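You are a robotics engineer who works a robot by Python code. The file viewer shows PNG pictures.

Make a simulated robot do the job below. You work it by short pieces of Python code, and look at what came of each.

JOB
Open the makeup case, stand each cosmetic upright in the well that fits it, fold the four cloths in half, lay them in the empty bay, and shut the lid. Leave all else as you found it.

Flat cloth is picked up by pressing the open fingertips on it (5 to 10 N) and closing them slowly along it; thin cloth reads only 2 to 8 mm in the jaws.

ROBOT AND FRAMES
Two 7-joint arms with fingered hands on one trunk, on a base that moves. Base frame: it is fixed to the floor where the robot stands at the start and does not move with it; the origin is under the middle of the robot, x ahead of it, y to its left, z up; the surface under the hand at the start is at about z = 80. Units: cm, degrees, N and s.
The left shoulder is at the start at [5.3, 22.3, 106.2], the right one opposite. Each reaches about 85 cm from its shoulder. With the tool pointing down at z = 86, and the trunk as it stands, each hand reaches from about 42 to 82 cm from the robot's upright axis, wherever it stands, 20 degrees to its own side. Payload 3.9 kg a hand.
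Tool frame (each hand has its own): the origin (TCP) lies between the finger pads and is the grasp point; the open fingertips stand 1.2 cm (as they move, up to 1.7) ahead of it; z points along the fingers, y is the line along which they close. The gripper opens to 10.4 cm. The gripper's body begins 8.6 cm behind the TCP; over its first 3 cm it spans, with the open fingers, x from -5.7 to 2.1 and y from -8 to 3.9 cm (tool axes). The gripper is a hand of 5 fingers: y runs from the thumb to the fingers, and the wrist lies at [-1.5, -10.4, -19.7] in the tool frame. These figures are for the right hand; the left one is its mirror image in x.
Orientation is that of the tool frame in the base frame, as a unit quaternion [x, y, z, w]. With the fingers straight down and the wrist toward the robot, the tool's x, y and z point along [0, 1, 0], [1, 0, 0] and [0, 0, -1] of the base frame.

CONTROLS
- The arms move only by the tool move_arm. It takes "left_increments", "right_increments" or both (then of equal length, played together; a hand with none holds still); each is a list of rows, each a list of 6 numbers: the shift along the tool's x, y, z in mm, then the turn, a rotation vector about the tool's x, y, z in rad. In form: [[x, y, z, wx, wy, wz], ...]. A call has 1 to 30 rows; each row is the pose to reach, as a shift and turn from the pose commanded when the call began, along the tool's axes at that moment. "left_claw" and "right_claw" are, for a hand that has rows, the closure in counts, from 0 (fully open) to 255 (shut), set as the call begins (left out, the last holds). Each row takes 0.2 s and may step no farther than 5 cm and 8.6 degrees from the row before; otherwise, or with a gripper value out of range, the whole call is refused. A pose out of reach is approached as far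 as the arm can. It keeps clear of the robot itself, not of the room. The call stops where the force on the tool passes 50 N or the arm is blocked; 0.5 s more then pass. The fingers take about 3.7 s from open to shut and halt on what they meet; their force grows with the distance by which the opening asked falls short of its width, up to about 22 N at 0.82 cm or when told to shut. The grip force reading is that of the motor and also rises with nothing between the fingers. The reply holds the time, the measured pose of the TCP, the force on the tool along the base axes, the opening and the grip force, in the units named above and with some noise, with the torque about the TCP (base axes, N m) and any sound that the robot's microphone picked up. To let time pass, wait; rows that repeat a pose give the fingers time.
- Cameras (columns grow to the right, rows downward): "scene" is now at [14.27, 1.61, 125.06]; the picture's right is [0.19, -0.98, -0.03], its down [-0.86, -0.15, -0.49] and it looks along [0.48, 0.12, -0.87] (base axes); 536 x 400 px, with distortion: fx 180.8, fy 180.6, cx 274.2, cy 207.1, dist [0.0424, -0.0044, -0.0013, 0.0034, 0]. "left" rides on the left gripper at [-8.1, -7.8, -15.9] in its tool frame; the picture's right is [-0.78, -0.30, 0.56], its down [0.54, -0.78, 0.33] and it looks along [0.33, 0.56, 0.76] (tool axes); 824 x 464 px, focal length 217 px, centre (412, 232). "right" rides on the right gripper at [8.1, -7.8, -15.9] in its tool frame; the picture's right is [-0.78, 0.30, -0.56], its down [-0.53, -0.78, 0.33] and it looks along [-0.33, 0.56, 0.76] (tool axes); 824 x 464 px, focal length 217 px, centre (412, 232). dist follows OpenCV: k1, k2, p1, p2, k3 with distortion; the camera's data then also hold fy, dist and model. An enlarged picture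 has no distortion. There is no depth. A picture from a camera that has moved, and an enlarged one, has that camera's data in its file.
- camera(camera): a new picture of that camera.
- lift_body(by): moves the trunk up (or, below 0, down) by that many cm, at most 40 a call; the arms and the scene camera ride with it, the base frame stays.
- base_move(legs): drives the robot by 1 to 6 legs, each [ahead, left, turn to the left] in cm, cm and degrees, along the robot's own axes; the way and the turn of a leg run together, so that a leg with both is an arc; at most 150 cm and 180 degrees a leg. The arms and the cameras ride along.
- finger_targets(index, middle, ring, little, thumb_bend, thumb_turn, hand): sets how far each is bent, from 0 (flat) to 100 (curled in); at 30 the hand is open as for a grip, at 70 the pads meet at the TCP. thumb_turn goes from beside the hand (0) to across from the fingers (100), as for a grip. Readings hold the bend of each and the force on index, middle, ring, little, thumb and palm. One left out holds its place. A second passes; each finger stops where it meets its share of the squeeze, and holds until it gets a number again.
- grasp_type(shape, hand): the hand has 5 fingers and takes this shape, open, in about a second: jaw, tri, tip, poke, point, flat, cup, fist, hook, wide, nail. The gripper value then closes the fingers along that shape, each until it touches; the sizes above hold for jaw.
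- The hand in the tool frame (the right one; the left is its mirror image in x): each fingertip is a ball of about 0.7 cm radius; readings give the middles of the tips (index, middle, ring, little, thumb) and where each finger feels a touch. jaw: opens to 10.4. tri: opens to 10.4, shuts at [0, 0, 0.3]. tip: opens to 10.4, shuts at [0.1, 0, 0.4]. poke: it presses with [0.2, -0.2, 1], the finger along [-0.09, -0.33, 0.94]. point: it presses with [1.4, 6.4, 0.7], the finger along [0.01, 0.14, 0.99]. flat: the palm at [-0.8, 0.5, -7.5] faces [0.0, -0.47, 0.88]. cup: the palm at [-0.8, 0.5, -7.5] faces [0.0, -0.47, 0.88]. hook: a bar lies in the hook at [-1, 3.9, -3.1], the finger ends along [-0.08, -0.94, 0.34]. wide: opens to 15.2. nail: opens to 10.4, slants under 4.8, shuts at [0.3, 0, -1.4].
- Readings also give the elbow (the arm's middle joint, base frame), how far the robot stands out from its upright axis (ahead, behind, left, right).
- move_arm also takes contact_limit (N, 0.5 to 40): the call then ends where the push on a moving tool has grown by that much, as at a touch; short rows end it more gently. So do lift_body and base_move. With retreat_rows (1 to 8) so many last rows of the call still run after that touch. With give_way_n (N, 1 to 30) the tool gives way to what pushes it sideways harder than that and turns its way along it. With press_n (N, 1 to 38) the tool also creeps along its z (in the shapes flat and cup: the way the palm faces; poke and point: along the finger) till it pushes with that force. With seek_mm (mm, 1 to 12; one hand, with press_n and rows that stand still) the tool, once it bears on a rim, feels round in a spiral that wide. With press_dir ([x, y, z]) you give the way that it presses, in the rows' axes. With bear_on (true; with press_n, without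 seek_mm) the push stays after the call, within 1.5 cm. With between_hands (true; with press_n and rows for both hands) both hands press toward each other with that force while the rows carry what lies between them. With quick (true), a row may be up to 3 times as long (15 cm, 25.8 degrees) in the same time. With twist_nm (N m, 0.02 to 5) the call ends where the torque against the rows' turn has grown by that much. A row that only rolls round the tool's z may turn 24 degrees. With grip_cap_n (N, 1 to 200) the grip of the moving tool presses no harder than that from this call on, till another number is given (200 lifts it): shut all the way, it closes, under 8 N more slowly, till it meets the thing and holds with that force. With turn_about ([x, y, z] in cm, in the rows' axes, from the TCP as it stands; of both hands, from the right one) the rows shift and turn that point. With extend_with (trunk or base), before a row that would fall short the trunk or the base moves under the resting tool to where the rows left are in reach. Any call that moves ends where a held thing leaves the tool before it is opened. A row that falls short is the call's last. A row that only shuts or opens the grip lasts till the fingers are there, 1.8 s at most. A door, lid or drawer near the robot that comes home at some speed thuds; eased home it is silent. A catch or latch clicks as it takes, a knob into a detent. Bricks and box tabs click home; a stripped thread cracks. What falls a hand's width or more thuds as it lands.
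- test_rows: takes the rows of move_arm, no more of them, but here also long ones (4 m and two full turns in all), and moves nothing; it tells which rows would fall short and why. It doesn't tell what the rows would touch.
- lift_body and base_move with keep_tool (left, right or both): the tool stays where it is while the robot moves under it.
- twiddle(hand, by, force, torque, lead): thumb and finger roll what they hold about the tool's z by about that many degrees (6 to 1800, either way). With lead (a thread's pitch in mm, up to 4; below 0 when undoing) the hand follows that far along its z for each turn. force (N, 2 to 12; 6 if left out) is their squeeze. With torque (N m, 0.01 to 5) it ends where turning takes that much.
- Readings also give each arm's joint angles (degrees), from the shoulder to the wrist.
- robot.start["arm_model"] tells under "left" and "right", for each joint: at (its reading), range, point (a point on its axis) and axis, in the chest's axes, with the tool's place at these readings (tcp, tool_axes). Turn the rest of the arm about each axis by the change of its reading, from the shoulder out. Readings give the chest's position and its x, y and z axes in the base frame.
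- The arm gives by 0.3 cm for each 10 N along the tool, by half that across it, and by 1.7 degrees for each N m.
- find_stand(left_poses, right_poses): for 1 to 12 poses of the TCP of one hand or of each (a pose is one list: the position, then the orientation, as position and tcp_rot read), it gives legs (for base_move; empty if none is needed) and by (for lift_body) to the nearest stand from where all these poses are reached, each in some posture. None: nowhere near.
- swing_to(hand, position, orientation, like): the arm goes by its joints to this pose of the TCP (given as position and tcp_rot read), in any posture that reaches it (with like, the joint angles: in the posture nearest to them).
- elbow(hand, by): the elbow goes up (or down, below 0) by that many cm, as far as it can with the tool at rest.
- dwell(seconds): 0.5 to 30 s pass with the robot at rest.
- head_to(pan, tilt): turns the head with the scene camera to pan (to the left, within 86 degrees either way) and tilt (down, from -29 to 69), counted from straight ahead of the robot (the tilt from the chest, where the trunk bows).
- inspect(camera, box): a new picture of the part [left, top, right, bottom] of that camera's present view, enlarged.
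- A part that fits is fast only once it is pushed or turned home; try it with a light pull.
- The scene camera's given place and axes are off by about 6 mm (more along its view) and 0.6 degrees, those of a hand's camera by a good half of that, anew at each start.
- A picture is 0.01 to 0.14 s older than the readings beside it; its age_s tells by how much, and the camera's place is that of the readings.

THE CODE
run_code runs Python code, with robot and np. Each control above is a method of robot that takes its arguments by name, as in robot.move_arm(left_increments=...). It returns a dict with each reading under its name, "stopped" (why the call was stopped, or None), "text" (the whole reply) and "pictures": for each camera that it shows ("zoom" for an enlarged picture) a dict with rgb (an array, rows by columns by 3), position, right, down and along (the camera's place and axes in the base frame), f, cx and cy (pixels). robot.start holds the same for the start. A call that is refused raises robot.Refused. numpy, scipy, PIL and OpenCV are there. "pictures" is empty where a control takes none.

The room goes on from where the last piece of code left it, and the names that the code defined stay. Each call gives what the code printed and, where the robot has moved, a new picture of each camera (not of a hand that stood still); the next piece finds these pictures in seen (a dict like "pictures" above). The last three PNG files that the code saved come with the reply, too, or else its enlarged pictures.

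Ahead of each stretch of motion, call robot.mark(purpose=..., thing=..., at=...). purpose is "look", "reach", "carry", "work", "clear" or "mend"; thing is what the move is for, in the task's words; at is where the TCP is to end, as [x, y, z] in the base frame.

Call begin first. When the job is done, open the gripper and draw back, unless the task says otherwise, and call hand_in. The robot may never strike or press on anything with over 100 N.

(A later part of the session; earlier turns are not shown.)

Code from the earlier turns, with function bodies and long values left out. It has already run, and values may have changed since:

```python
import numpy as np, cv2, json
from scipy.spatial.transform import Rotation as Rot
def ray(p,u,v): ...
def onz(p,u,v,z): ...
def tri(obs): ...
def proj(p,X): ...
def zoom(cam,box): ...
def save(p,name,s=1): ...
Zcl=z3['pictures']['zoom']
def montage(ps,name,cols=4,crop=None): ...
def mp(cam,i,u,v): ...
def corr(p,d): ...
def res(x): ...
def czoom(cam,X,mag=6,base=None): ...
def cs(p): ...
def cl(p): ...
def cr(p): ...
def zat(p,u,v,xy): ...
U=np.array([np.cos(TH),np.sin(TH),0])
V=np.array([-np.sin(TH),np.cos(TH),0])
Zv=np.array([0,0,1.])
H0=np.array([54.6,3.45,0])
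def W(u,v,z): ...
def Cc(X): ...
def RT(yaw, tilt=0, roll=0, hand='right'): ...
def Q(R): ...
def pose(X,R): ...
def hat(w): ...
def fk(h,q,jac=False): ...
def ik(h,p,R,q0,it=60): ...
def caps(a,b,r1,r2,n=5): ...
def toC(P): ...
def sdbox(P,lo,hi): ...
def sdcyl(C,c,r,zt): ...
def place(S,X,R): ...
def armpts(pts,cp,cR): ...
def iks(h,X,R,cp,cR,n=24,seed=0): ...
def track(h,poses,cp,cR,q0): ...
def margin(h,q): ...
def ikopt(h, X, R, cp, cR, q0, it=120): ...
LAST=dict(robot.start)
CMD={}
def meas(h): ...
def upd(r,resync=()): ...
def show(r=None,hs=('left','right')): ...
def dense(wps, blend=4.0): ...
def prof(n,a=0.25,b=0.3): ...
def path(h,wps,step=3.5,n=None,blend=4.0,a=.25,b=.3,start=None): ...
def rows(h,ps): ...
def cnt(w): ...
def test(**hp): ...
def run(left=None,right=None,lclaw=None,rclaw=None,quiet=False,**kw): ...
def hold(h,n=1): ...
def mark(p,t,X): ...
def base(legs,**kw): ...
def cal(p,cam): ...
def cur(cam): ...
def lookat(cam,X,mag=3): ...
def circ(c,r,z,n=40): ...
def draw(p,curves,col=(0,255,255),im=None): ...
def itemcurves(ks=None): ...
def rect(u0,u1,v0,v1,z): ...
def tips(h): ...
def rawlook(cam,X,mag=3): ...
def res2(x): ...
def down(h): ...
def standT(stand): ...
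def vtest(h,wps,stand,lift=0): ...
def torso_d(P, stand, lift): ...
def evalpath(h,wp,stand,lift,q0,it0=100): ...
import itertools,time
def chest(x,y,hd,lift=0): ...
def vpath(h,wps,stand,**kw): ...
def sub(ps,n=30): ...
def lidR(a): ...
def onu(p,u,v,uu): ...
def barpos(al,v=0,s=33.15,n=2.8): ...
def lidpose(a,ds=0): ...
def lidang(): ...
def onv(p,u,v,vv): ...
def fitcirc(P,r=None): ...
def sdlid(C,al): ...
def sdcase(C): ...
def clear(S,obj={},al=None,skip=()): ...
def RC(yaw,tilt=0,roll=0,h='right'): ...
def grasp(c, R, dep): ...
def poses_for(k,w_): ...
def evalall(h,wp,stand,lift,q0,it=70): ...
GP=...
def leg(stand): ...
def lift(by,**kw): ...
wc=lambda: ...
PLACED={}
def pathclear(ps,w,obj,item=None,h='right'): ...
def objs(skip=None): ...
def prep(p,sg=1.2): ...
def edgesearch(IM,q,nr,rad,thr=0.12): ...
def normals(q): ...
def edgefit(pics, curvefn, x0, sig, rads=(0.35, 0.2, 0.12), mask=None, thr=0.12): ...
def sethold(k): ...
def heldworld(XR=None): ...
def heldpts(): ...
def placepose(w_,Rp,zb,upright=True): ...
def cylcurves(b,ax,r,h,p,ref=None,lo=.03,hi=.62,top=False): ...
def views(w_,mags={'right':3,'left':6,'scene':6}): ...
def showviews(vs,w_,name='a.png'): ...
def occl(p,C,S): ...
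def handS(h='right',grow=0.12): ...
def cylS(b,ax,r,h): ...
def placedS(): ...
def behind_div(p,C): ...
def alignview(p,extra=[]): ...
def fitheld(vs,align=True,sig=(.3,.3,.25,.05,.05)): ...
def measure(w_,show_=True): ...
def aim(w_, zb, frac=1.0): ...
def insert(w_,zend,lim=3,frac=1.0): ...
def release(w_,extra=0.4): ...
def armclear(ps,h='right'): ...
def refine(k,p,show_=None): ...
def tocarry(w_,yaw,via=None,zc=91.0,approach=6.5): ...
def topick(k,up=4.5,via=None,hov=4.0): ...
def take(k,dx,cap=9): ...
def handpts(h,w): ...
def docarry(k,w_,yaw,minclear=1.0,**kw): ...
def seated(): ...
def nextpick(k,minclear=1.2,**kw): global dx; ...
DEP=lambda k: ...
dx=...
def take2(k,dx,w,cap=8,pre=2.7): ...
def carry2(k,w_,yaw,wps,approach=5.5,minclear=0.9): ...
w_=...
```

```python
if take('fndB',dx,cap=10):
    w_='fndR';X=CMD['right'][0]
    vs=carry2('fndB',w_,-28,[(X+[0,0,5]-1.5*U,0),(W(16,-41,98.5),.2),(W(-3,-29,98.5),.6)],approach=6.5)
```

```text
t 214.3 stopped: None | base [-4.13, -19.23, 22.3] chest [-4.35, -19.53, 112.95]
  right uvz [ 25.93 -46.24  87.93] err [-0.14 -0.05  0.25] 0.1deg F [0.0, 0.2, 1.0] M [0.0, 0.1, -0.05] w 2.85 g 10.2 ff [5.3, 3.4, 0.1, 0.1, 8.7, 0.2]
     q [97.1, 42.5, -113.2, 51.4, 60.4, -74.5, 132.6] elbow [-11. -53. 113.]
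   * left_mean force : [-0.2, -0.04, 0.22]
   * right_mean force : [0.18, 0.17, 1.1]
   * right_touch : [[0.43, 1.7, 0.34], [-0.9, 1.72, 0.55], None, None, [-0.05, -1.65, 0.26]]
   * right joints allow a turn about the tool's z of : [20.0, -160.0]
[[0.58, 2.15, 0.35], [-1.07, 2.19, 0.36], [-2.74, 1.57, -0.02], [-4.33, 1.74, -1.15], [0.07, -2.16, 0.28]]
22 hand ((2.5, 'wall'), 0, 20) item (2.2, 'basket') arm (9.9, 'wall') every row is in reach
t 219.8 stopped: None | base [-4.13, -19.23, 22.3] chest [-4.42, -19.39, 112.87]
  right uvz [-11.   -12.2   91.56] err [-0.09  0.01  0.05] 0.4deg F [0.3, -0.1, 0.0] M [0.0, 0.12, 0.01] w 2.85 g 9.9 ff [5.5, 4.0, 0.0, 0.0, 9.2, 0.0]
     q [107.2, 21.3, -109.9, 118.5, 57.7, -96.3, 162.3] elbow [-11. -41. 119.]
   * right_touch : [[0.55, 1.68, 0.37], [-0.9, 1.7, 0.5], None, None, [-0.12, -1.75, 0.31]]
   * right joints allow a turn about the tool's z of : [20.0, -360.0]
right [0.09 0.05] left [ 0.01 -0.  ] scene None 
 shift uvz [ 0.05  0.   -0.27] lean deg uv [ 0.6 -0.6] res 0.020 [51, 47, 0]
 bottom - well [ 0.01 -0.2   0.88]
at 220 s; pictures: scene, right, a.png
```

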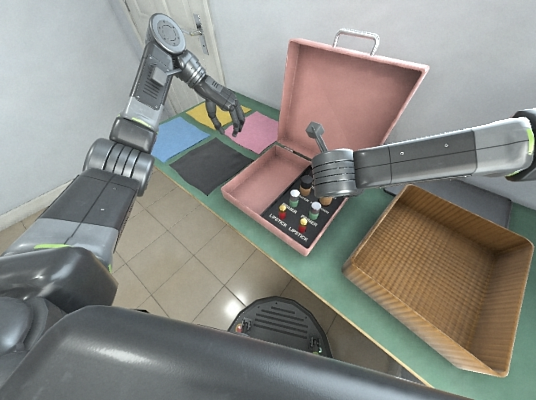

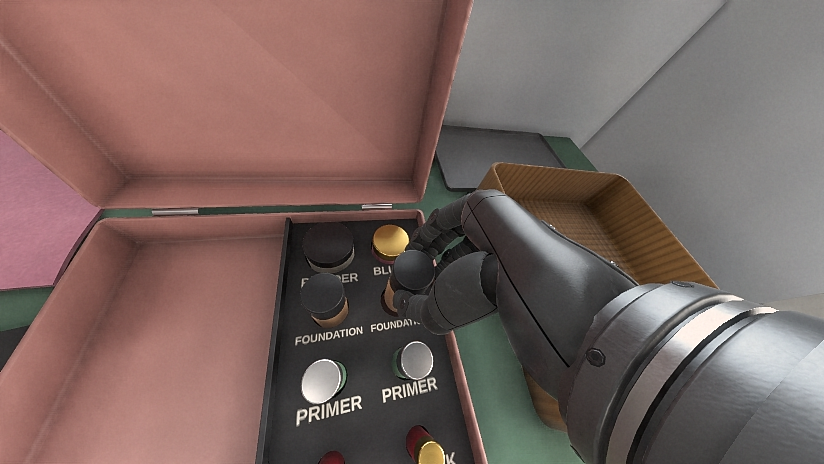

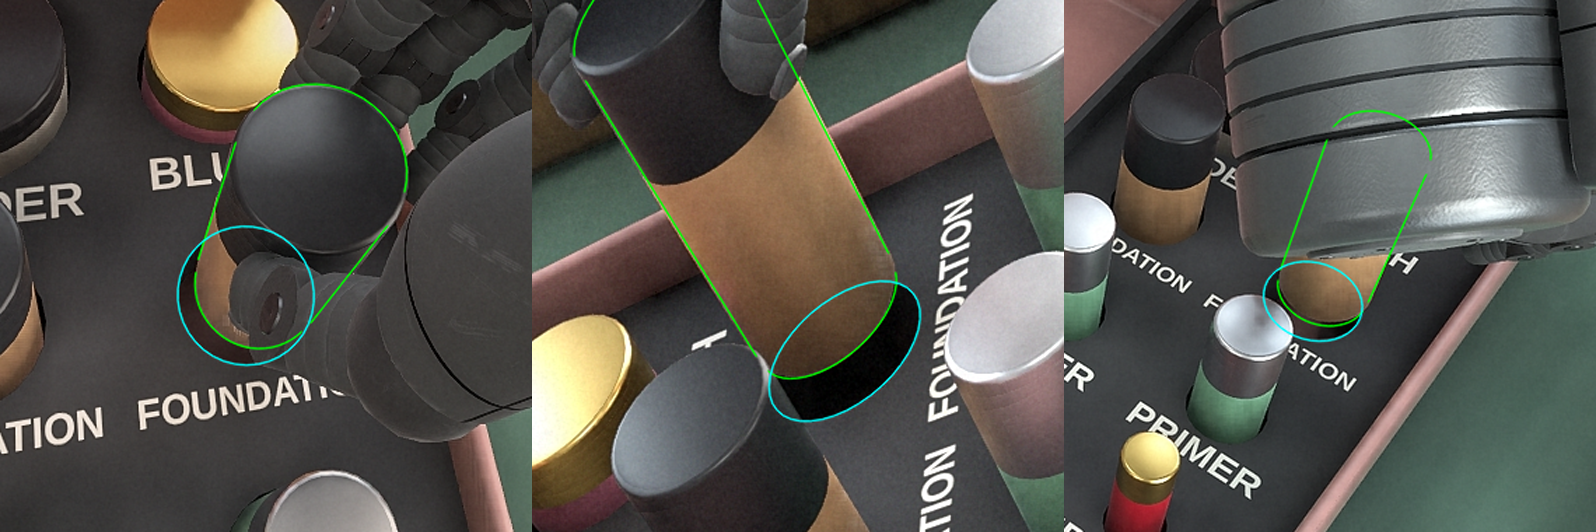

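```python
r=insert(w_,80.35,frac=.8)
if seated(): release('fndR',0.7)
def topview(pics,u0,u1,v0,v1,z,sc=10,grid=True):
    uu,vv=np.meshgrid(np.arange(u1,u0,-1/sc),np.arange(v1,v0,-1/sc),indexing='ij')
    P=H0+uu[...,None]*U+vv[...,None]*V+z*Zv;out=np.zeros(uu.shape+(3,),np.uint8)
    for p in (pics if isinstance(pics,list) else [pics])[::-1]:
        Pf=P.reshape(-1,3);q=proj(p,Pf).reshape(uu.shape+(2,)).astype(np.float32);front=(((Pf-p['position'])@p['along'])>2).reshape(uu.shape)
        im=cv2.remap(np.ascontiguousarray(p['rgb']),q[...,0],q[...,1],cv2.INTER_CUBIC);H_,W_=p['rgb'].shape[:2]
        m=front&(q[...,0]>0)&(q[...,0]<W_-1)&(q[...,1]>0)&(q[...,1]<H_-1);out[m]=im[m]
    if grid:
        ov=out.copy()
        for u_ in range(int(np.ceil(u0/5))*5,int(u1)+1,5):
            y=int((u1-u_)*sc);cv2.line(ov,(0,y),(out.shape[1],y),(255,255,255),1);cv2.putText(out,str(u_),(2,y-2),0,.4,(255,255,0),1);cv2.putText(ov,str(u_),(2,y-2),0,.4,(255,255,0),1)
        for v_ in range(int(np.ceil(v0/5))*5,int(v1)+1,5):
            x=int((v1-v_)*sc);cv2.line(ov,(x,0),(x,out.shape[0]),(255,255,255),1);cv2.putText(out,str(v_),(x+2,12),0,.4,(255,255,0),1);cv2.putText(ov,str(v_),(x+2,12),0,.4,(255,255,0),1)
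        out=cv2.addWeighted(out,.75,ov,.25,0)
    return out
save(topview(cs(Zcl),-38,30,10,85,80.4,12),'a.png')
sv=lookat('scene',W(-5,45,80),3.2);save(topview(sv,-38,30,10,85,80.4,12),'b.png')
```

```text
t 222.7 stopped: stopped in row 10 (right hand): the force on the tool changed by as much as was asked; the commanded pose now lies on the row's line, as far along as the tool got | base [-4.13, -19.23, 22.3] chest [-4.44, -19.4, 112.87]
  right uvz [-11.07 -11.95  88.13] err [0. 0. 0.] 0.0deg F [0.0, -0.2, 1.8] M [-0.05, 0.1, -0.03] w 2.81 g 9.7 ff [5.8, 3.6, 0.1, 0.0, 8.8, 0.0]
     q [102.9, 19.7, -112.5, 117.0, 52.8, -95.9, 164.6] elbow [-11. -40. 116.]
   * right_touch : [[0.51, 1.71, 0.39], [-0.91, 1.69, 0.49], None, None, [-0.1, -1.7, 0.25]]
   * right joints allow a turn about the tool's z of : [30.0, -360.0]
   * stopped in row 10 (right hand) : the force on the tool changed by as much as was asked; the commanded pose now lies on the row's line, as far along as the tool got
 bottom z 80.5 tips z [88.09 87.32 87.07 87.58 87.87]
open 4.1 [0.0, 0.0, 0.0, 0.1, 0.0, 0.1] [-0.1, 0.1, 1.1]
at 224 s; pictures: scene, right, a.png, b.png
```

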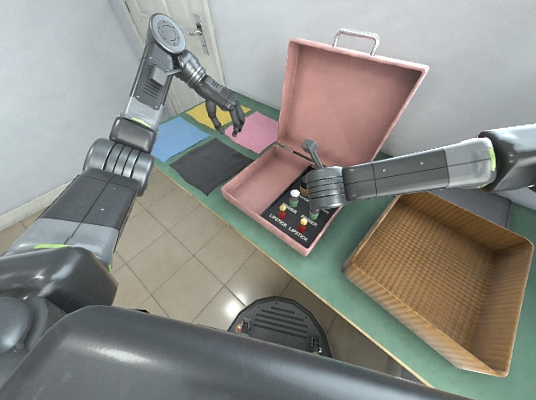

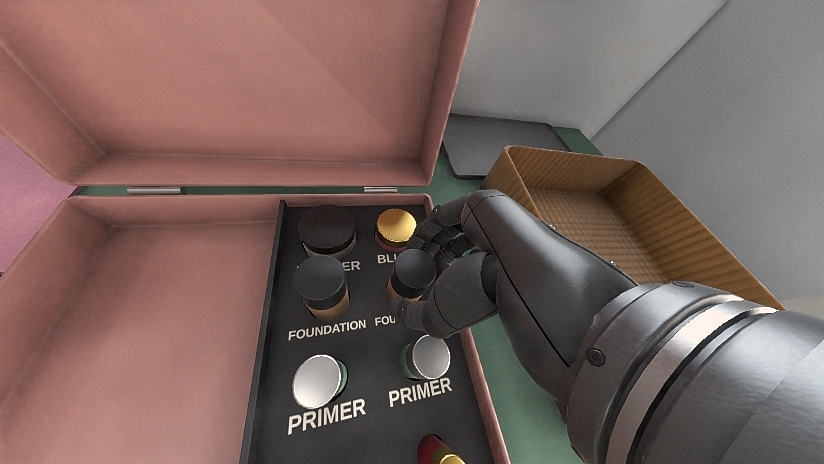

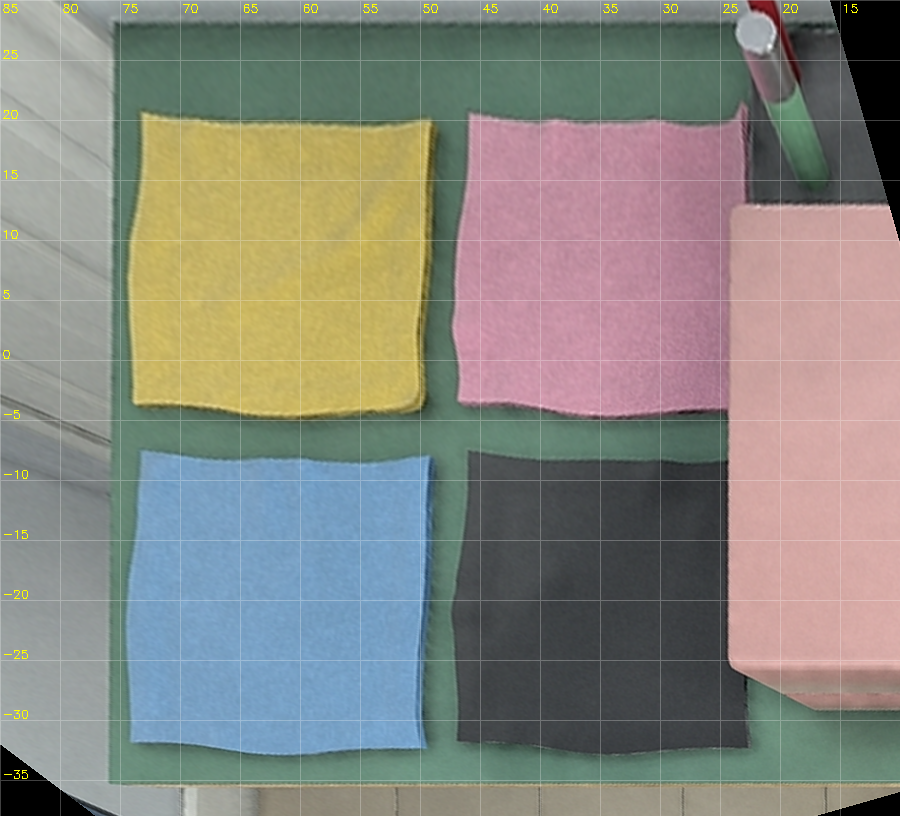

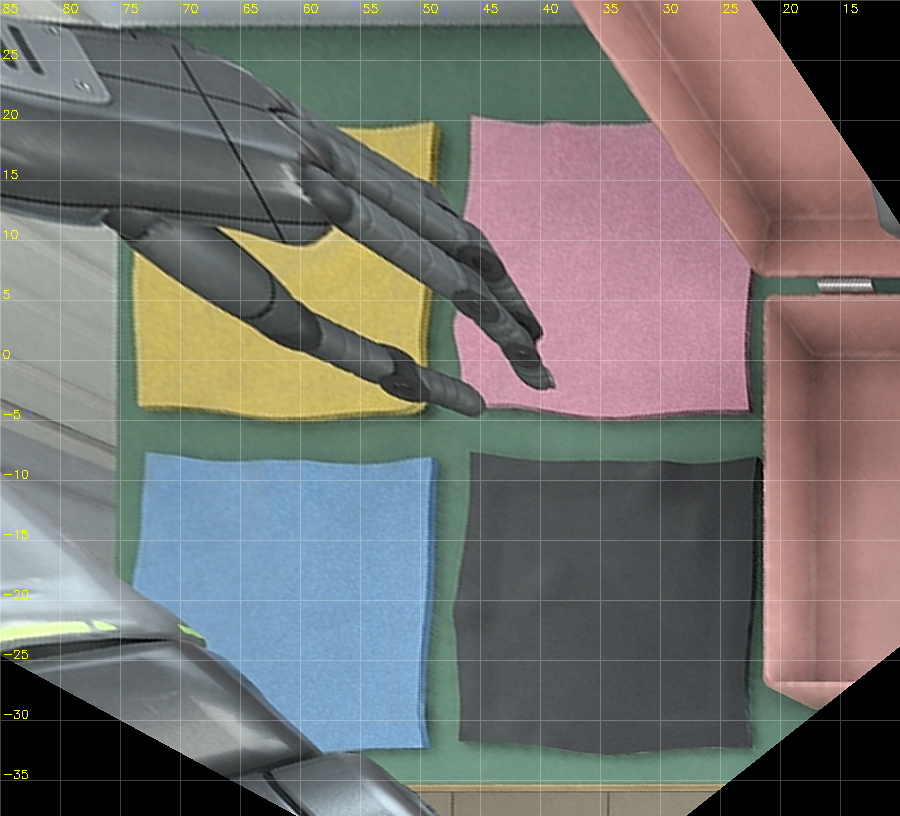

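```python
CLO={'black':(-20.35,34.5),'blue':(-20.35,62.0),'pink':(7.75,34.8),'yellow':(7.75,62.0)}
DN,DF=-8.5,7.0
def cpose(uc,v,z,tl=0,tr=0): return (W(uc+DF,v,z),RC(-90,tl,0,'left')),(W(uc+DN,v,z),RC(90,tr,0,'right'))
def cstand(u,v,hd): P=W(u,v,0);return (P[0],P[1],hd-5)
qlN=np.array([85,35,-60,70,80,-95,-50.]);qrN=np.array([85,35,-60,70,80,-95,-50.])
def ev2(ps,stand,lift):
    ol=evalall('left',[p[0] for p in ps],stand,lift,qlN,50);orr=evalall('right',[p[1] for p in ps],stand,lift,qrN,50)
    o=ol+orr;return min(a_[0] if a_[1]<.2 else -a_[1] for a_ in o),min(a_[2] for a_ in o),round(max(a_[5] for a_ in o))
SETS={k:[cpose(*c,81.5),cpose(*c,93)] for k,c in CLO.items()};SETS['bay']=[cpose(-15,4,83.5),cpose(-15,10,90)]
for lift_ in (-4,6):
  for u_,v_,hd in ((-62,24,0),(-62,18,0),(-58,24,0),(-54,24,0),(-50,24,0),(-54,30,-10),(-50,34,-10),(-50,48,0),(-50,42,0),(-50,50,-15),(-58,30,0)):
    print(lift_,(u_,v_,hd),{k:tuple(float(a_) for a_ in ev2(ps,cstand(u_,v_,hd),lift_)) for k,ps in SETS.items()})
```

```text
-4 (-62, 24, 0) {'black': (26.0, 13.4, 45.0), 'blue': (-12.3, 12.9, 57.0), 'pink': (-31.0, 13.1, 63.0), 'yellow': (-28.1, 12.2, 63.0), 'bay': (15.0, 20.1, 58.0)}
-4 (-62, 18, 0) {'black': (29.0, 13.4, 45.0), 'blue': (-23.7, 13.0, 60.0), 'pink': (-33.0, 14.2, 63.0), 'yellow': (-39.8, 11.8, 63.0), 'bay': (21.0, 20.7, 55.0)}
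-4 (-58, 24, 0) {'black': (20.0, 9.4, 41.0), 'blue': (-12.3, 12.5, 56.0), 'pink': (-27.3, 13.3, 63.0), 'yellow': (-31.1, 13.0, 63.0), 'bay': (15.0, 20.2, 55.0)}
-4 (-54, 24, 0) {'black': (14.0, 5.4, 37.0), 'blue': (-13.1, 11.8, 54.0), 'pink': (-1.1, 21.5, 63.0), 'yellow': (-32.3, 14.1, 63.0), 'bay': (7.0, 17.2, 52.0)}
-4 (-50, 24, 0) {'black': (9.0, 1.4, 33.0), 'blue': (-14.6, 10.1, 52.0), 'pink': (26.0, 22.8, 61.0), 'yellow': (-25.2, 14.0, 63.0), 'bay': (-2.0, 13.5, 49.0)}
-4 (-54, 30, -10) {'black': (13.0, 6.0, 34.0), 'blue': (-11.9, 9.1, 51.0), 'pink': (24.0, 20.8, 61.0), 'yellow': (-29.6, 14.0, 63.0), 'bay': (16.0, 20.4, 52.0)}
-4 (-50, 34, -10) {'black': (-0.4, 2.7, 31.0), 'blue': (-6.9, 4.2, 47.0), 'pink': (33.0, 23.2, 58.0), 'yellow': (-17.1, 14.0, 62.0), 'bay': (11.0, 17.9, 52.0)}
-4 (-50, 48, 0) {'black': (-12.2, 8.2, 42.0), 'blue': (15.0, 1.4, 34.0), 'pink': (-2.0, 16.4, 63.0), 'yellow': (24.0, 21.6, 61.0), 'bay': (-27.7, 14.5, 62.0)}
-4 (-50, 42, 0) {'black': (-11.3, 7.3, 39.0), 'blue': (16.0, 1.4, 37.0), 'pink': (-0.3, 16.1, 63.0), 'yellow': (18.0, 18.8, 61.0), 'bay': (-15.6, 14.6, 60.0)}
-4 (-50, 50, -15) {'black': (-2.8, 10.1, 38.0), 'blue': (6.0, 0.2, 35.0), 'pink': (32.0, 23.4, 61.0), 'yellow': (10.0, 16.4, 57.0), 'bay': (-14.8, 15.4, 62.0)}
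-4 (-58, 30, 0) {'black': (12.0, 9.4, 42.0), 'blue': (-1.1, 10.9, 51.0), 'pink': (-21.0, 14.5, 63.0), 'yellow': (-31.9, 13.6, 63.0), 'bay': (7.0, 18.0, 59.0)}
6 (-62, 24, 0) {'black': (30.0, 15.6, 47.0), 'blue': (-13.9, 14.8, 58.0), 'pink': (-34.8, 14.9, 63.0), 'yellow': (-37.6, 13.3, 63.0), 'bay': (9.0, 18.8, 61.0)}
6 (-62, 18, 0) {'black': (29.0, 15.6, 47.0), 'blue': (-26.1, 14.9, 60.0), 'pink': (-25.6, 15.3, 63.0), 'yellow': (-42.6, 12.9, 63.0), 'bay': (22.0, 20.5, 58.0)}
6 (-58, 24, 0) {'black': (23.0, 12.2, 43.0), 'blue': (-12.9, 14.8, 56.0), 'pink': (-9.8, 20.2, 63.0), 'yellow': (-27.8, 13.1, 63.0), 'bay': (16.0, 19.6, 58.0)}
6 (-54, 24, 0) {'black': (17.0, 9.1, 40.0), 'blue': (-12.9, 14.7, 55.0), 'pink': (-3.5, 19.3, 63.0), 'yellow': (-33.2, 14.9, 63.0), 'bay': (9.0, 17.6, 54.0)}
6 (-50, 24, 0) {'black': (11.0, 6.6, 36.0), 'blue': (-13.7, 13.8, 53.0), 'pink': (12.0, 21.7, 63.0), 'yellow': (-28.9, 14.8, 63.0), 'bay': (-0.6, 13.8, 51.0)}
6 (-54, 30, -10) {'black': (16.0, 9.6, 36.0), 'blue': (-10.8, 12.9, 52.0), 'pink': (-0.2, 20.1, 63.0), 'yellow': (-32.6, 14.8, 63.0), 'bay': (19.0, 20.5, 55.0)}
6 (-50, 34, -10) {'black': (5.0, 7.3, 34.0), 'blue': (-5.3, 7.1, 47.0), 'pink': (33.0, 21.9, 60.0), 'yellow': (-21.2, 15.0, 63.0), 'bay': (14.0, 19.3, 55.0)}
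6 (-50, 48, 0) {'black': (-8.7, 9.3, 44.0), 'blue': (17.0, 6.6, 36.0), 'pink': (-12.5, 13.3, 63.0), 'yellow': (11.0, 20.8, 63.0), 'bay': (-31.4, 16.0, 63.0)}
6 (-50, 42, 0) {'black': (-8.0, 9.3, 41.0), 'blue': (18.0, 6.6, 39.0), 'pink': (-11.1, 14.5, 63.0), 'yellow': (-0.3, 19.2, 63.0), 'bay': (-19.2, 16.0, 62.0)}
6 (-50, 50, -15) {'black': (2.0, 12.1, 40.0), 'blue': (10.0, 4.9, 36.0), 'pink': (18.0, 21.0, 63.0), 'yellow': (8.0, 16.9, 59.0), 'bay': (-20.9, 15.9, 63.0)}
6 (-58, 30, 0) {'black': (16.0, 12.2, 44.0), 'blue': (-0.5, 13.4, 52.0), 'pink': (-36.5, 12.6, 63.0), 'yellow': (-23.4, 13.6, 63.0), 'bay': (2.0, 17.4, 61.0)}
at 224 s; pictures: none, as the robot has not moved
```

```python
out=[]
for lift_,u_,v_,hd in itertools.product((-2,2),(-55,-53,-51),(26,29,32),(-5,-10,-15)):
    o={k:ev2(SETS[k],cstand(u_,v_,hd),lift_) for k in('black','pink','bay')}
    out.append((min(float(a_[0]) for a_ in o.values()),min(a_[1] for a_ in o.values()),lift_,u_,v_,hd,[tuple(float(b_) for b_ in a_) for a_ in o.values()]))
out.sort(reverse=True)
for o in out[:8]:print(o)
out=[]
for lift_,u_,v_,hd in itertools.product((-2,2),(-52,-50),(44,48,52),(0,-5,-10)):
    o={k:ev2(SETS[k],cstand(u_,v_,hd),lift_) for k in('blue','yellow')}
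    out.append((min(float(a_[0]) for a_ in o.values()),min(a_[1] for a_ in o.values()),lift_,u_,v_,hd,[tuple(float(b_) for b_ in a_) for a_ in o.values()]))
out.sort(reverse=True)
for o in out[:6]:print(o)
```

```text
(17.0, 7.5, -2, -55, 32, -15, [(17.0, 7.5, 33.0), (17.0, 18.7, 61.0), (23.0, 23.1, 53.0)])
(17.0, 6.9, -2, -55, 29, -10, [(17.0, 6.9, 35.0), (21.0, 19.9, 62.0), (18.0, 21.1, 52.0)])
(16.0, 8.6, 2, -55, 32, -15, [(19.0, 8.6, 34.0), (16.0, 18.7, 61.0), (24.0, 22.6, 54.0)])
(16.0, 6.3, -2, -55, 26, -10, [(20.0, 6.3, 35.0), (16.0, 18.4, 62.0), (17.0, 19.2, 50.0)])
(15.0, 8.0, 2, -55, 29, -10, [(18.0, 8.0, 35.0), (15.0, 19.9, 63.0), (19.0, 21.7, 53.0)])
(15.0, 7.5, 2, -55, 26, -10, [(22.0, 7.5, 35.0), (15.0, 18.4, 63.0), (18.0, 20.2, 51.0)])
(15.0, 6.9, 2, -53, 32, -15, [(15.0, 6.9, 32.0), (20.0, 19.8, 59.0), (20.0, 21.5, 52.0)])
(15.0, 6.2, 2, -53, 29, -15, [(15.0, 6.2, 33.0), (15.0, 18.4, 59.0), (19.0, 20.6, 50.0)])
(20.0, 3.4, 2, -50, 44, 0, [(20.0, 3.4, 35.0), (21.0, 20.2, 62.0)])
(19.0, 4.7, 2, -52, 48, -5, [(21.0, 4.7, 35.0), (19.0, 19.5, 62.0)])
(19.0, 1.5, -2, -50, 44, 0, [(19.0, 1.5, 35.0), (22.0, 20.0, 61.0)])
(18.0, 3.1, -2, -52, 48, -5, [(18.0, 3.1, 35.0), (19.0, 19.3, 61.0)])
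(17.0, 4.8, 2, -52, 52, -10, [(17.0, 4.8, 33.0), (18.0, 19.2, 60.0)])
(17.0, 3.4, 2, -50, 48, 0, [(17.0, 3.4, 34.0), (27.0, 22.0, 62.0)])
at 224 s; pictures: none, as the robot has not moved
```

```python
SM=cstand(-54.5,30,-12);SY=cstand(-51.5,47,-5)
X,R=CMD['right']
Xr=W(-19,-9,101)
ps=path('right',[(X+[0,0,6],R),(W(-16,-11,99),RC(35,10)),(Xr,RC(100,0))],step=3.9,blend=3)
t_=test(right=ps);print(len(ps),pathclear(ps[3:],4.2,PLACED),t_)
def sweep(stand,n=12):
    a_,l_,th=leg(stand);x,y,hd=LAST['robot x, y, heading'];o=[]
    for f_ in np.linspace(0,1,n):
        t=np.radians(th*f_)+1e-9;d=np.array([[np.sin(t),-(1-np.cos(t))],[1-np.cos(t),np.sin(t)]])/t@np.array([a_,l_])*f_
        Rz=Rot.from_euler('z',hd,degrees=True).as_matrix();P=np.array([x,y,0])+Rz@np.r_[d,0];o.append((P[0],P[1],hd+th*f_))
    return o
def sweepclear(stand,hp,w=5,obj=None):
    res_={}
    for h,(X,R) in hp.items():
        o=[]
        for s_ in sweep(stand):
            Rm,t=standT(s_);o.append(clear(place(handpts(h,w),Rm.T@(X-t),Rm.T@R),PLACED if obj is None else obj))
        res_[h]=(min(o),Cc(Rm.T@(X-t)).round(1))
    return res_,max(Cc([s_[0],s_[1],0])[0] for s_ in sweep(stand))
print(sweepclear(SM,{'left':CMD['left'],'right':ps[-1]}),leg(SM))
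if t_.startswith('every'):
    mark('clear','foundation bottle',Xr);r=run(right=ps)
    save(lookat('left',W(-14,-8,85),3),'a.png')
```

```text
26 ((3.4, 'fndB'), 0, 23) every row is in reach
({'left': ((11.9, 'case'), array([ 7.8, 43.4, 97.9])), 'right': ((11.4, 'grnA'), array([-13.6,  20.8, 101. ]))}, np.float64(-54.492772369122044)) [9.9, 58.1, -39.3]
t 229.5 stopped: None | base [-4.13, -19.23, 22.3] chest [-4.42, -19.43, 112.89]
  right uvz [-18.97  -9.03 100.97] err [ 0.03 -0.03 -0.03] 0.3deg F [0.2, 0.0, 1.1] M [-0.09, -0.01, 0.0] w 4.1 g 0.0 ff [0.0, 0.0, 0.0, 0.1, 0.0, 0.1]
     q [112.1, 35.4, -95.9, 110.5, 103.7, -52.2, 2.1] elbow [-12. -49. 121.]
   * right joints allow a turn about the tool's z of : [190.0, -170.0]
at 230 s; pictures: scene, right, a.png
```

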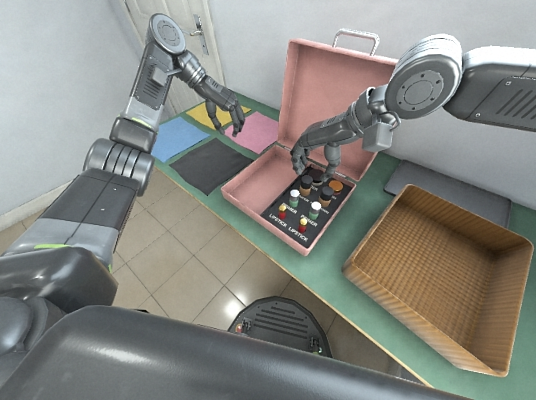

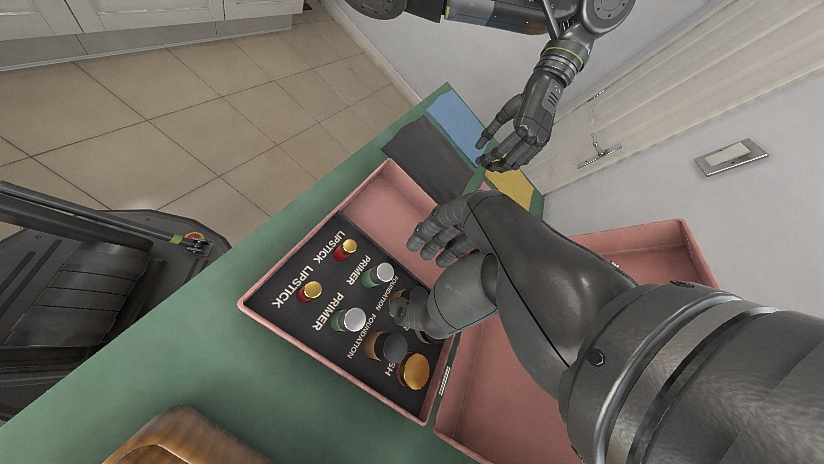

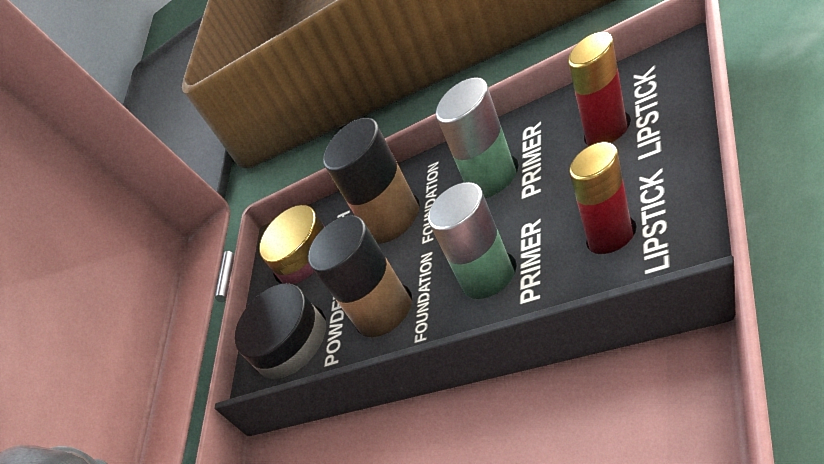

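```python
mark('reach','black cloth',W(-20,34.5,82))
r=base([leg(SM)]);r=lift(-5)
sv=lookat('scene',W(-8,38,80),1.6);save(topview(sv,-38,30,-5,80,80.4,11),'a.png')
```

```text
t 233.4 stopped: None | base [3.66, 37.07, -17.5] chest [2.76, 37.11, 112.89]
  left uvz [ 8.23 41.92 97.67] err [0. 0. 0.] 0.0deg F [-0.1, -0.1, 0.2] M [0.02, -0.02, 0.0] w 2.43 g 0.1 ff [0.1, 0.0, 0.1, 0.0, 0.1, 0.0]
     q [75.7, 29.7, -29.6, 56.1, 81.7, -106.8, -67.1] elbow [-16.  59. 105.]
  right uvz [-13.42  19.34 100.94] err [0. 0. 0.] 0.0deg F [0.4, -0.3, 0.9] M [-0.03, 0.08, 0.03] w 4.1 g 0.0 ff [0.0, 0.0, 0.0, 0.0, 0.0, 0.0]
     q [112.1, 35.3, -96.0, 110.5, 103.7, -52.2, 2.2] elbow [-33. -16. 121.]
t 234.7 stopped: None | base [3.66, 37.07, -17.5] chest [4.36, 36.56, 107.73]
  left uvz [ 8.12 41.91 92.83] err [0. 0. 0.] 0.0deg F [-0.1, 0.2, -0.1] M [-0.04, 0.0, 0.01] w 2.43 g 0.2 ff [0.0, 0.1, 0.0, 0.1, 0.0, 0.0]
     q [74.3, 27.8, -19.1, 63.2, 75.6, -112.5, -64.0] elbow [-14.  58.  97.]
  right uvz [-13.54  19.28  96.06] err [0. 0. 0.] 0.0deg F [0.8, 0.1, 0.7] M [-0.06, 0.12, 0.05] w 4.1 g 0.1 ff [0.0, 0.0, 0.0, 0.1, 0.0, 0.0]
     q [89.6, 32.2, -63.4, 114.3, 87.5, -76.4, 8.0] elbow [-30. -16. 104.]
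[0.945, -0.2953, -0.1407] [-19.4, 19.7]
at 235 s; pictures: scene, right, left, a.png
```

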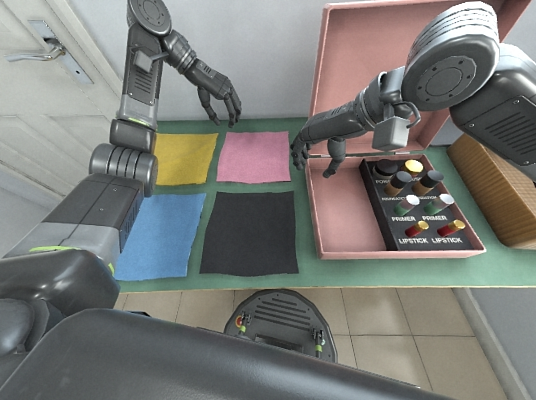

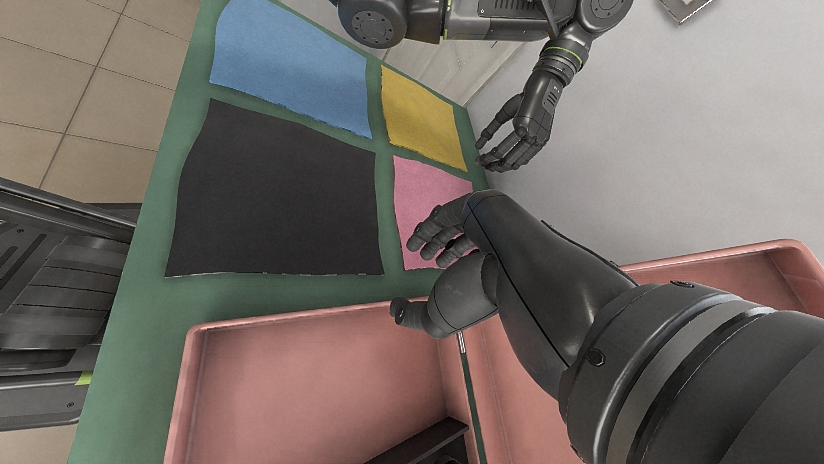

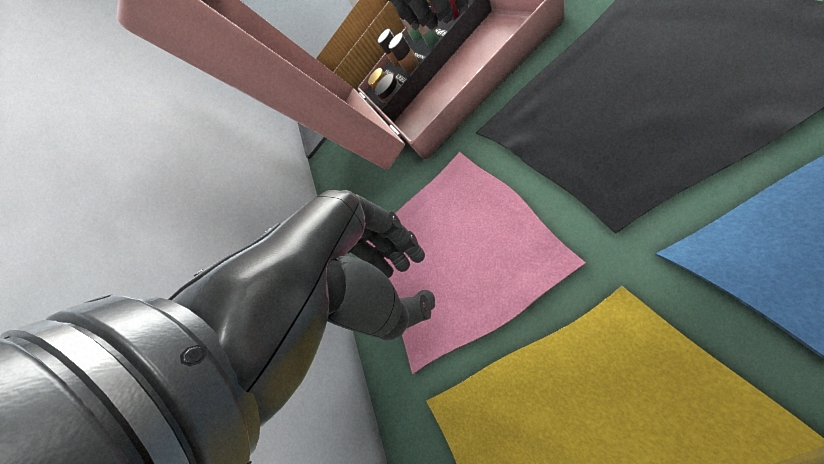

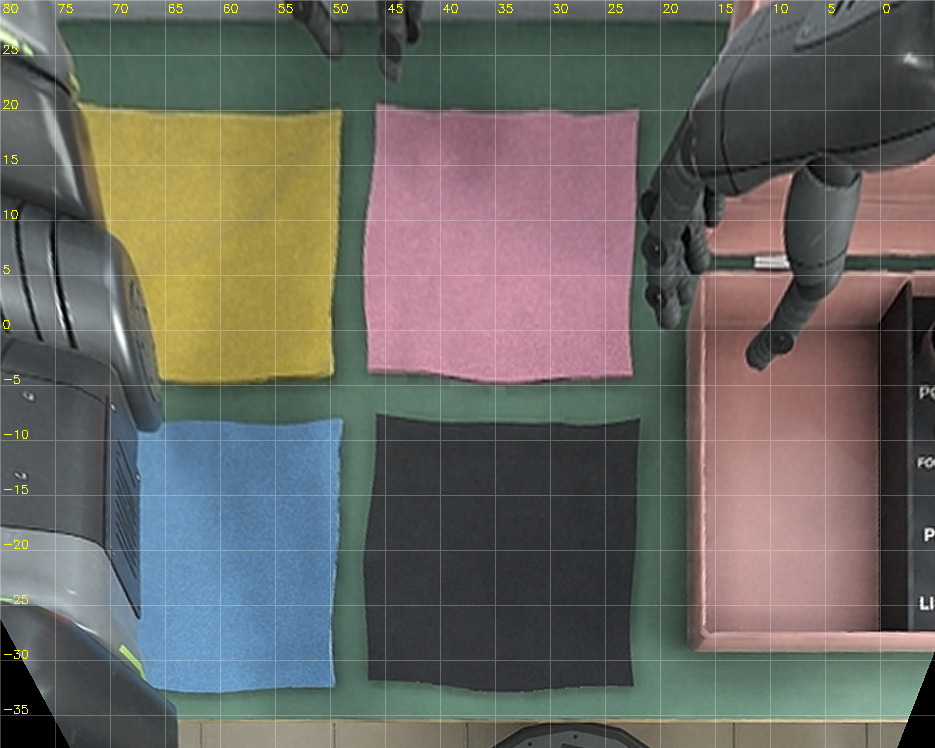

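```python
def plen(h,wps,blend=4,start=None): return dense([start or CMD[h]]+list(wps),blend)[1]
def both(wl,wr,step=3.5,n=None,**kw):
    if n is None: n=max(len(path('left',wl,step=step,**kw)),len(path('right',wr,step=step,**kw)))
    return path('left',wl,n=n,**kw),path('right',wr,n=n,**kw)
def test2(pl,pr): 
    t=robot.test_rows(left_increments=rows('left',sub(pl)),right_increments=rows('right',sub(pr)))['text']
    return ' | '.join(l[:260] for l in t.split('\n') if 'fingertips' not in l)
def elbows(h,ps):
    cp=np.array(LAST['chest position']);cR=np.array(LAST['chest axes']).T
    o=track(h,ps,cp,cR,LAST[h+'_joint angles']);cl_=[clear(caps((a_[3]@cR.T+cp)[5],a_[2][0]*U+a_[2][1]*V+H0+[0,0,a_[2][2]],4.5,5.5,8),PLACED) for a_ in o]
    return min(cl_),round(max(a_[1] for a_ in o),1)
def cp2(uc,vn,vf,z,dn=DN,df=DF,tl=0,tr=0): return (W(uc+df,vf,z),RC(-90,tl,0,'left')),(W(uc+dn,vn,z),RC(90,tr,0,'right'))
uc=-20.35
hv=cp2(uc,34.75,34.3,83.2,dn=-8,tr=3);up=cp2(uc,34.75,34.3,90,dn=-8,tr=3)
pl,pr=both([up[0],hv[0]],[(up[1][0]-3*V+[0,0,1],up[1][1]),hv[1]],step=3.0)
seq=[cp2(uc,34.75,34.3,81.5,dn=-8,tr=3),cp2(uc+2,34,34,94,dn=-8,tr=3),cp2(-15,20,20,93,dn=-8,tr=3),cp2(-15,8,8,86,dn=-8,tr=3),cp2(-15,4.5,4.5,83,dn=-8,tr=3)]
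ql=path('left',[s_[0] for s_ in seq],n=14,start=pl[-1]);qr=path('right',[s_[1] for s_ in seq],n=14,start=pr[-1])
print(len(pl),test2(pl+ql,pr+qr));print(elbows('left',pl+ql),elbows('right',pr+qr))
print(pathclear(pl,4.5,PLACED,h='left'),pathclear(pr,4.5,PLACED))
for h,i in (('left',0),('right',1)):
    for w in (0.5,3): print(h,w,clear(place(handpts(h,w),*seq[-1][i]),PLACED))
```

```text
13 every row is in reach
((-4.2, 'table'), np.float64(0.0)) ((1.8, 'lipB'), np.float64(0.0))
((1.4, 'table'), 12, 13) ((1.4, 'table'), 12, 13)
left 0.5 (0.5, 'case')
left 3 (-0.3, 'case')
right 0.5 (1.2, 'table')
right 3 (0.5, 'case')
at 235 s; pictures: scene
```

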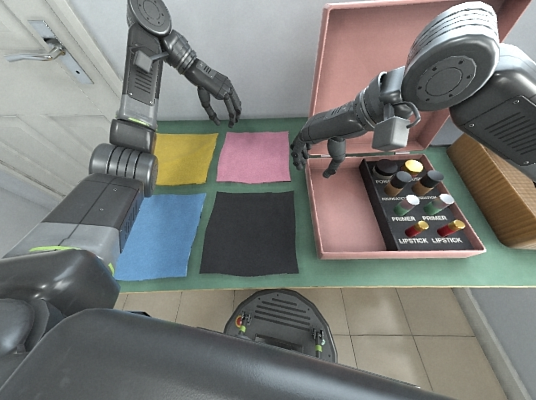

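```python
cp_=np.array(LAST['chest position']);cR_=np.array(LAST['chest axes']).T
up=cp2(uc,34.75,34.3,88,dn=-8,tr=3)
pl,pr=both([(up[0][0]+[0,0,2.5]+3*U,up[0][1]),up[0]],[(up[1][0]-4*V+[0,0,4],up[1][1]),up[1]],step=3.2)
print([a_[2].round(0) for a_ in track('left',pl,cp_,cR_,LAST['left_joint angles'])][-3:],elbows('left',pl),elbows('right',pr))
if elbows('left',pl)[0][0]>1:
    r=run(left=pl,right=pr,lclaw=cnt(4.6),rclaw=cnt(4.6))
```

```text
[array([-22.,  60.,  86.]), array([-23.,  60.,  85.]), array([-23.,  60.,  84.])] ((-1.7, 'table'), np.float64(0.0)) ((5.4, 'lipB'), np.float64(0.0))
at 235 s; pictures: none, as the robot has not moved
```

```python
def swing(h,X,R,q=None,dry=False):
    cp=np.array(LAST['chest position']);cR=np.array(LAST['chest axes']).T;q0=np.array(LAST[h+'_joint angles'])
    if q is None: q,e,pts=ikopt(h,X,R,cp,cR,q0,150)
    o=[];el=[]
    for f_ in np.linspace(0,1,12):
        p_,R_,pts=fk(h,q0+(q-q0)*f_);P=pts@cR.T+cp
        o.append(clear(np.vstack([place(handpts(h,LAST[h+'_width']),cp+cR@p_,cR@R_),caps(P[5],P[3],4.5,5.5,8)]),PLACED));el.append(Cc(P[3]))
    print('swing',h,q.round(0),'elbow',el[-1].round(0),'clear',min(o))
    if dry or min(o)[0]<1.5: return None
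    r=robot.swing_to(hand=h,position=[float(a_) for a_ in X],orientation=Q(R),like=[float(a_) for a_ in q]);upd(r,(h,));show(r,(h,));return r
up=cp2(uc,34.75,34.3,87,dn=-8,tr=3)
mark('reach','black cloth',W(-20,34.5,81.5))
r=swing('left',*up[0])
if r is not None:
    hv=cp2(uc,34.75,34.3,83.3,dn=-8,tr=3)
    pr=path('right',[(up[1][0]-4*V+[0,0,5],up[1][1]),hv[1]],step=3.2);pl=path('left',[hv[0]],n=len(pr))
    print(test2(pl,pr),elbows('left',pl),elbows('right',pr))
    r=run(left=pl,right=pr,lclaw=cnt(4.6),rclaw=cnt(4.6))
    print(toC(tips('left')),toC(tips('right')))
```

```text
swing left [ 79.  61. -69. 124.  96. -63. -18.] elbow [-22.  73. 102.] clear (5.2, 'table')
t 237.8 stopped: None | base [3.66, 37.07, -17.5] chest [4.32, 36.59, 107.79]
  left uvz [-13.37  34.36  87.04] err [0. 0. 0.] 0.0deg F [-0.2, 0.2, 0.1] M [-0.02, -0.04, 0.02] w 2.43 g 0.0 ff [0.0, 0.1, 0.1, 0.0, 0.0, 0.0]
     q [77.2, 60.3, -66.4, 124.7, 95.1, -64.7, -17.4] elbow [-22.  73. 102.]
every row is in reach ((14.3, 'table'), np.float64(0.0)) ((2.5, 'lipB'), np.float64(0.0))
t 240.6 stopped: None | base [3.66, 37.07, -17.5] chest [4.31, 36.67, 107.79]
  left uvz [-13.34  34.26  83.33] err [ 0.01 -0.04  0.03] 0.1deg F [-0.3, 0.0, 0.2] M [0.0, -0.04, 0.01] w 4.48 g 0.0 ff [0.1, 0.1, 0.0, 0.0, 0.0, 0.0]
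     q [72.7, 60.1, -68.5, 124.0, 90.6, -61.0, -19.1] elbow [-23.  73. 100.]
  right uvz [-28.27  34.74  83.14] err [ 0.08 -0.02 -0.16] 0.1deg F [0.0, -0.7, 0.6] M [0.05, -0.01, -0.01] w 4.37 g 0.0 ff [0.0, 0.0, 0.1, 0.0, 0.0, 0.0]
     q [75.9, 11.8, -80.4, 122.5, 73.7, -68.2, 5.3] elbow [-26.  -5.  95.]
   * left joints allow a turn about the tool's z of : [180.0, -100.0]
   * right joints allow a turn about the tool's z of : [90.0, -90.0]
[[-13.97  31.24  82.91]
 [-12.28  31.26  82.91]
 [-10.68  31.13  83.31]
 [ -9.16  30.91  84.55]
 [-13.33  37.39  83.03]] [[-28.89  37.74  82.76]
 [-27.2   37.69  82.61]
 [-25.43  37.77  82.98]
 [-23.9   38.06  84.17]
 [-28.32  31.66  82.85]]
at 241 s; pictures: scene, right, left
```

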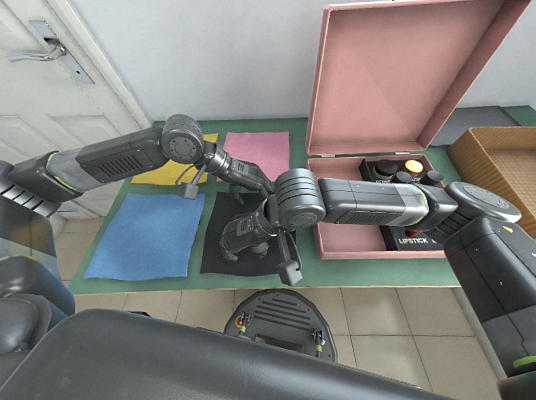

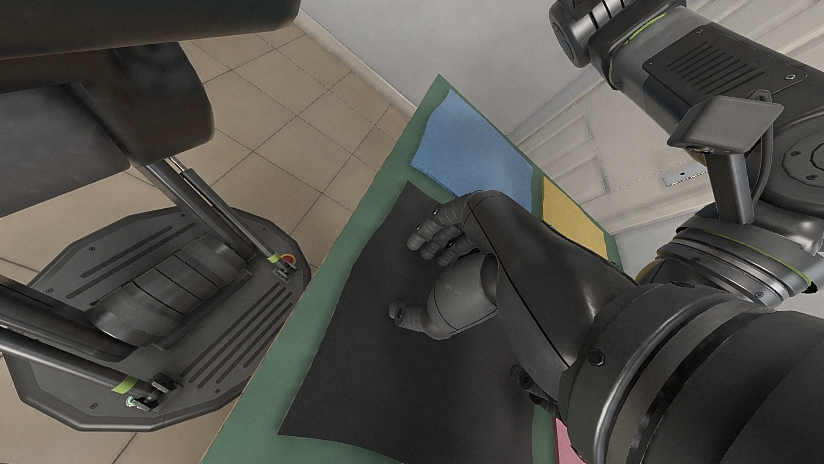

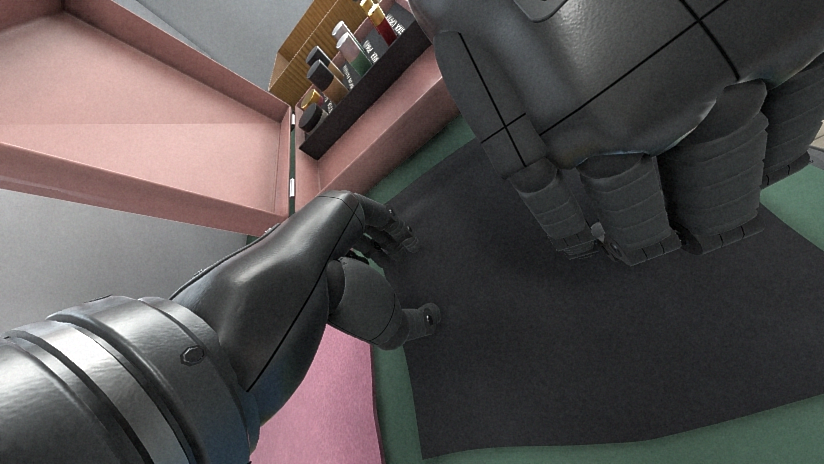

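```python
r=robot.elbow(hand='right',by=9);upd(r);show(r,('right',))
def cp2(uc,vn,vf,z,dn=DN,df=DF,tl=0,tr=0,rl=2,rr=2): return (W(uc+df,vf,z),RC(-90,tl,rl,'left')),(W(uc+dn,vn,z),RC(90,tr,rr,'right'))
g_=cp2(uc,34.75,34.3,81.75,dn=-8,tr=1)
if Cc(LAST['right_elbow'])[2]>99:
    pl,pr=both([g_[0]],[(g_[1][0]+[0,0,.15],g_[1][1])],n=4,a=0,b=.3)
    r=run(left=pl,right=pr,quiet=True)
    r=run(left=hold('left',5),right=hold('right',5),press_n=7)
    print(toC(tips('left')),toC(tips('right')))
```

```text
t 241.7 stopped: None | base [3.66, 37.07, -17.5] chest [4.31, 36.68, 107.76]
  right uvz [-28.31  34.76  83.1 ] err [ 0.04  0.   -0.2 ] 0.2deg F [0.4, 0.0, 1.0] M [-0.08, 0.03, 0.03] w 4.37 g 0.0 ff [0.0, 0.1, 0.0, 0.0, 0.0, 0.0]
     q [94.6, 12.3, -96.1, 122.6, 80.2, -49.1, 10.6] elbow [-23.  -6. 105.]
t 244.4 stopped: None | base [3.66, 37.07, -17.5] chest [4.22, 36.66, 107.77]
  left uvz [-13.34  34.26  81.45] err [0. 0. 0.] 0.0deg F [-0.7, 0.9, 7.9] M [0.21, -0.05, 0.04] w 4.64 g 0.1 ff [0.0, 0.1, 0.0, 0.0, 0.1, 0.0]
     q [69.3, 61.0, -69.0, 123.3, 89.9, -57.2, -22.0] elbow [-23.  73. 100.]
  right uvz [-28.35  34.75  81.43] err [0. 0. 0.] 0.0deg F [1.3, -1.0, 7.5] M [-0.19, 0.08, 0.05] w 4.6 g 0.1 ff [0.0, 0.0, 0.1, 0.0, 0.1, 0.0]
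     q [91.9, 13.3, -98.0, 123.6, 73.8, -47.2, 11.6] elbow [-24.  -6. 104.]
   * left_mean force : [-0.46, 0.78, 6.01]
   * right_mean force : [0.9, -0.7, 5.17]
   * left joints allow a turn about the tool's z of : [180.0, -110.0]
   * right joints allow a turn about the tool's z of : [90.0, -160.0]
[[-13.9   31.17  81.28]
 [-12.29  31.24  81.13]
 [-10.69  31.12  81.53]
 [ -9.16  30.94  82.78]
 [-13.33  37.38  81.05]] [[-28.96  37.76  81.11]
 [-27.27  37.71  81.02]
 [-25.51  37.79  81.45]
 [-24.02  38.03  82.7 ]
 [-28.39  31.68  81.05]]
at 244 s; pictures: scene, right, left
```

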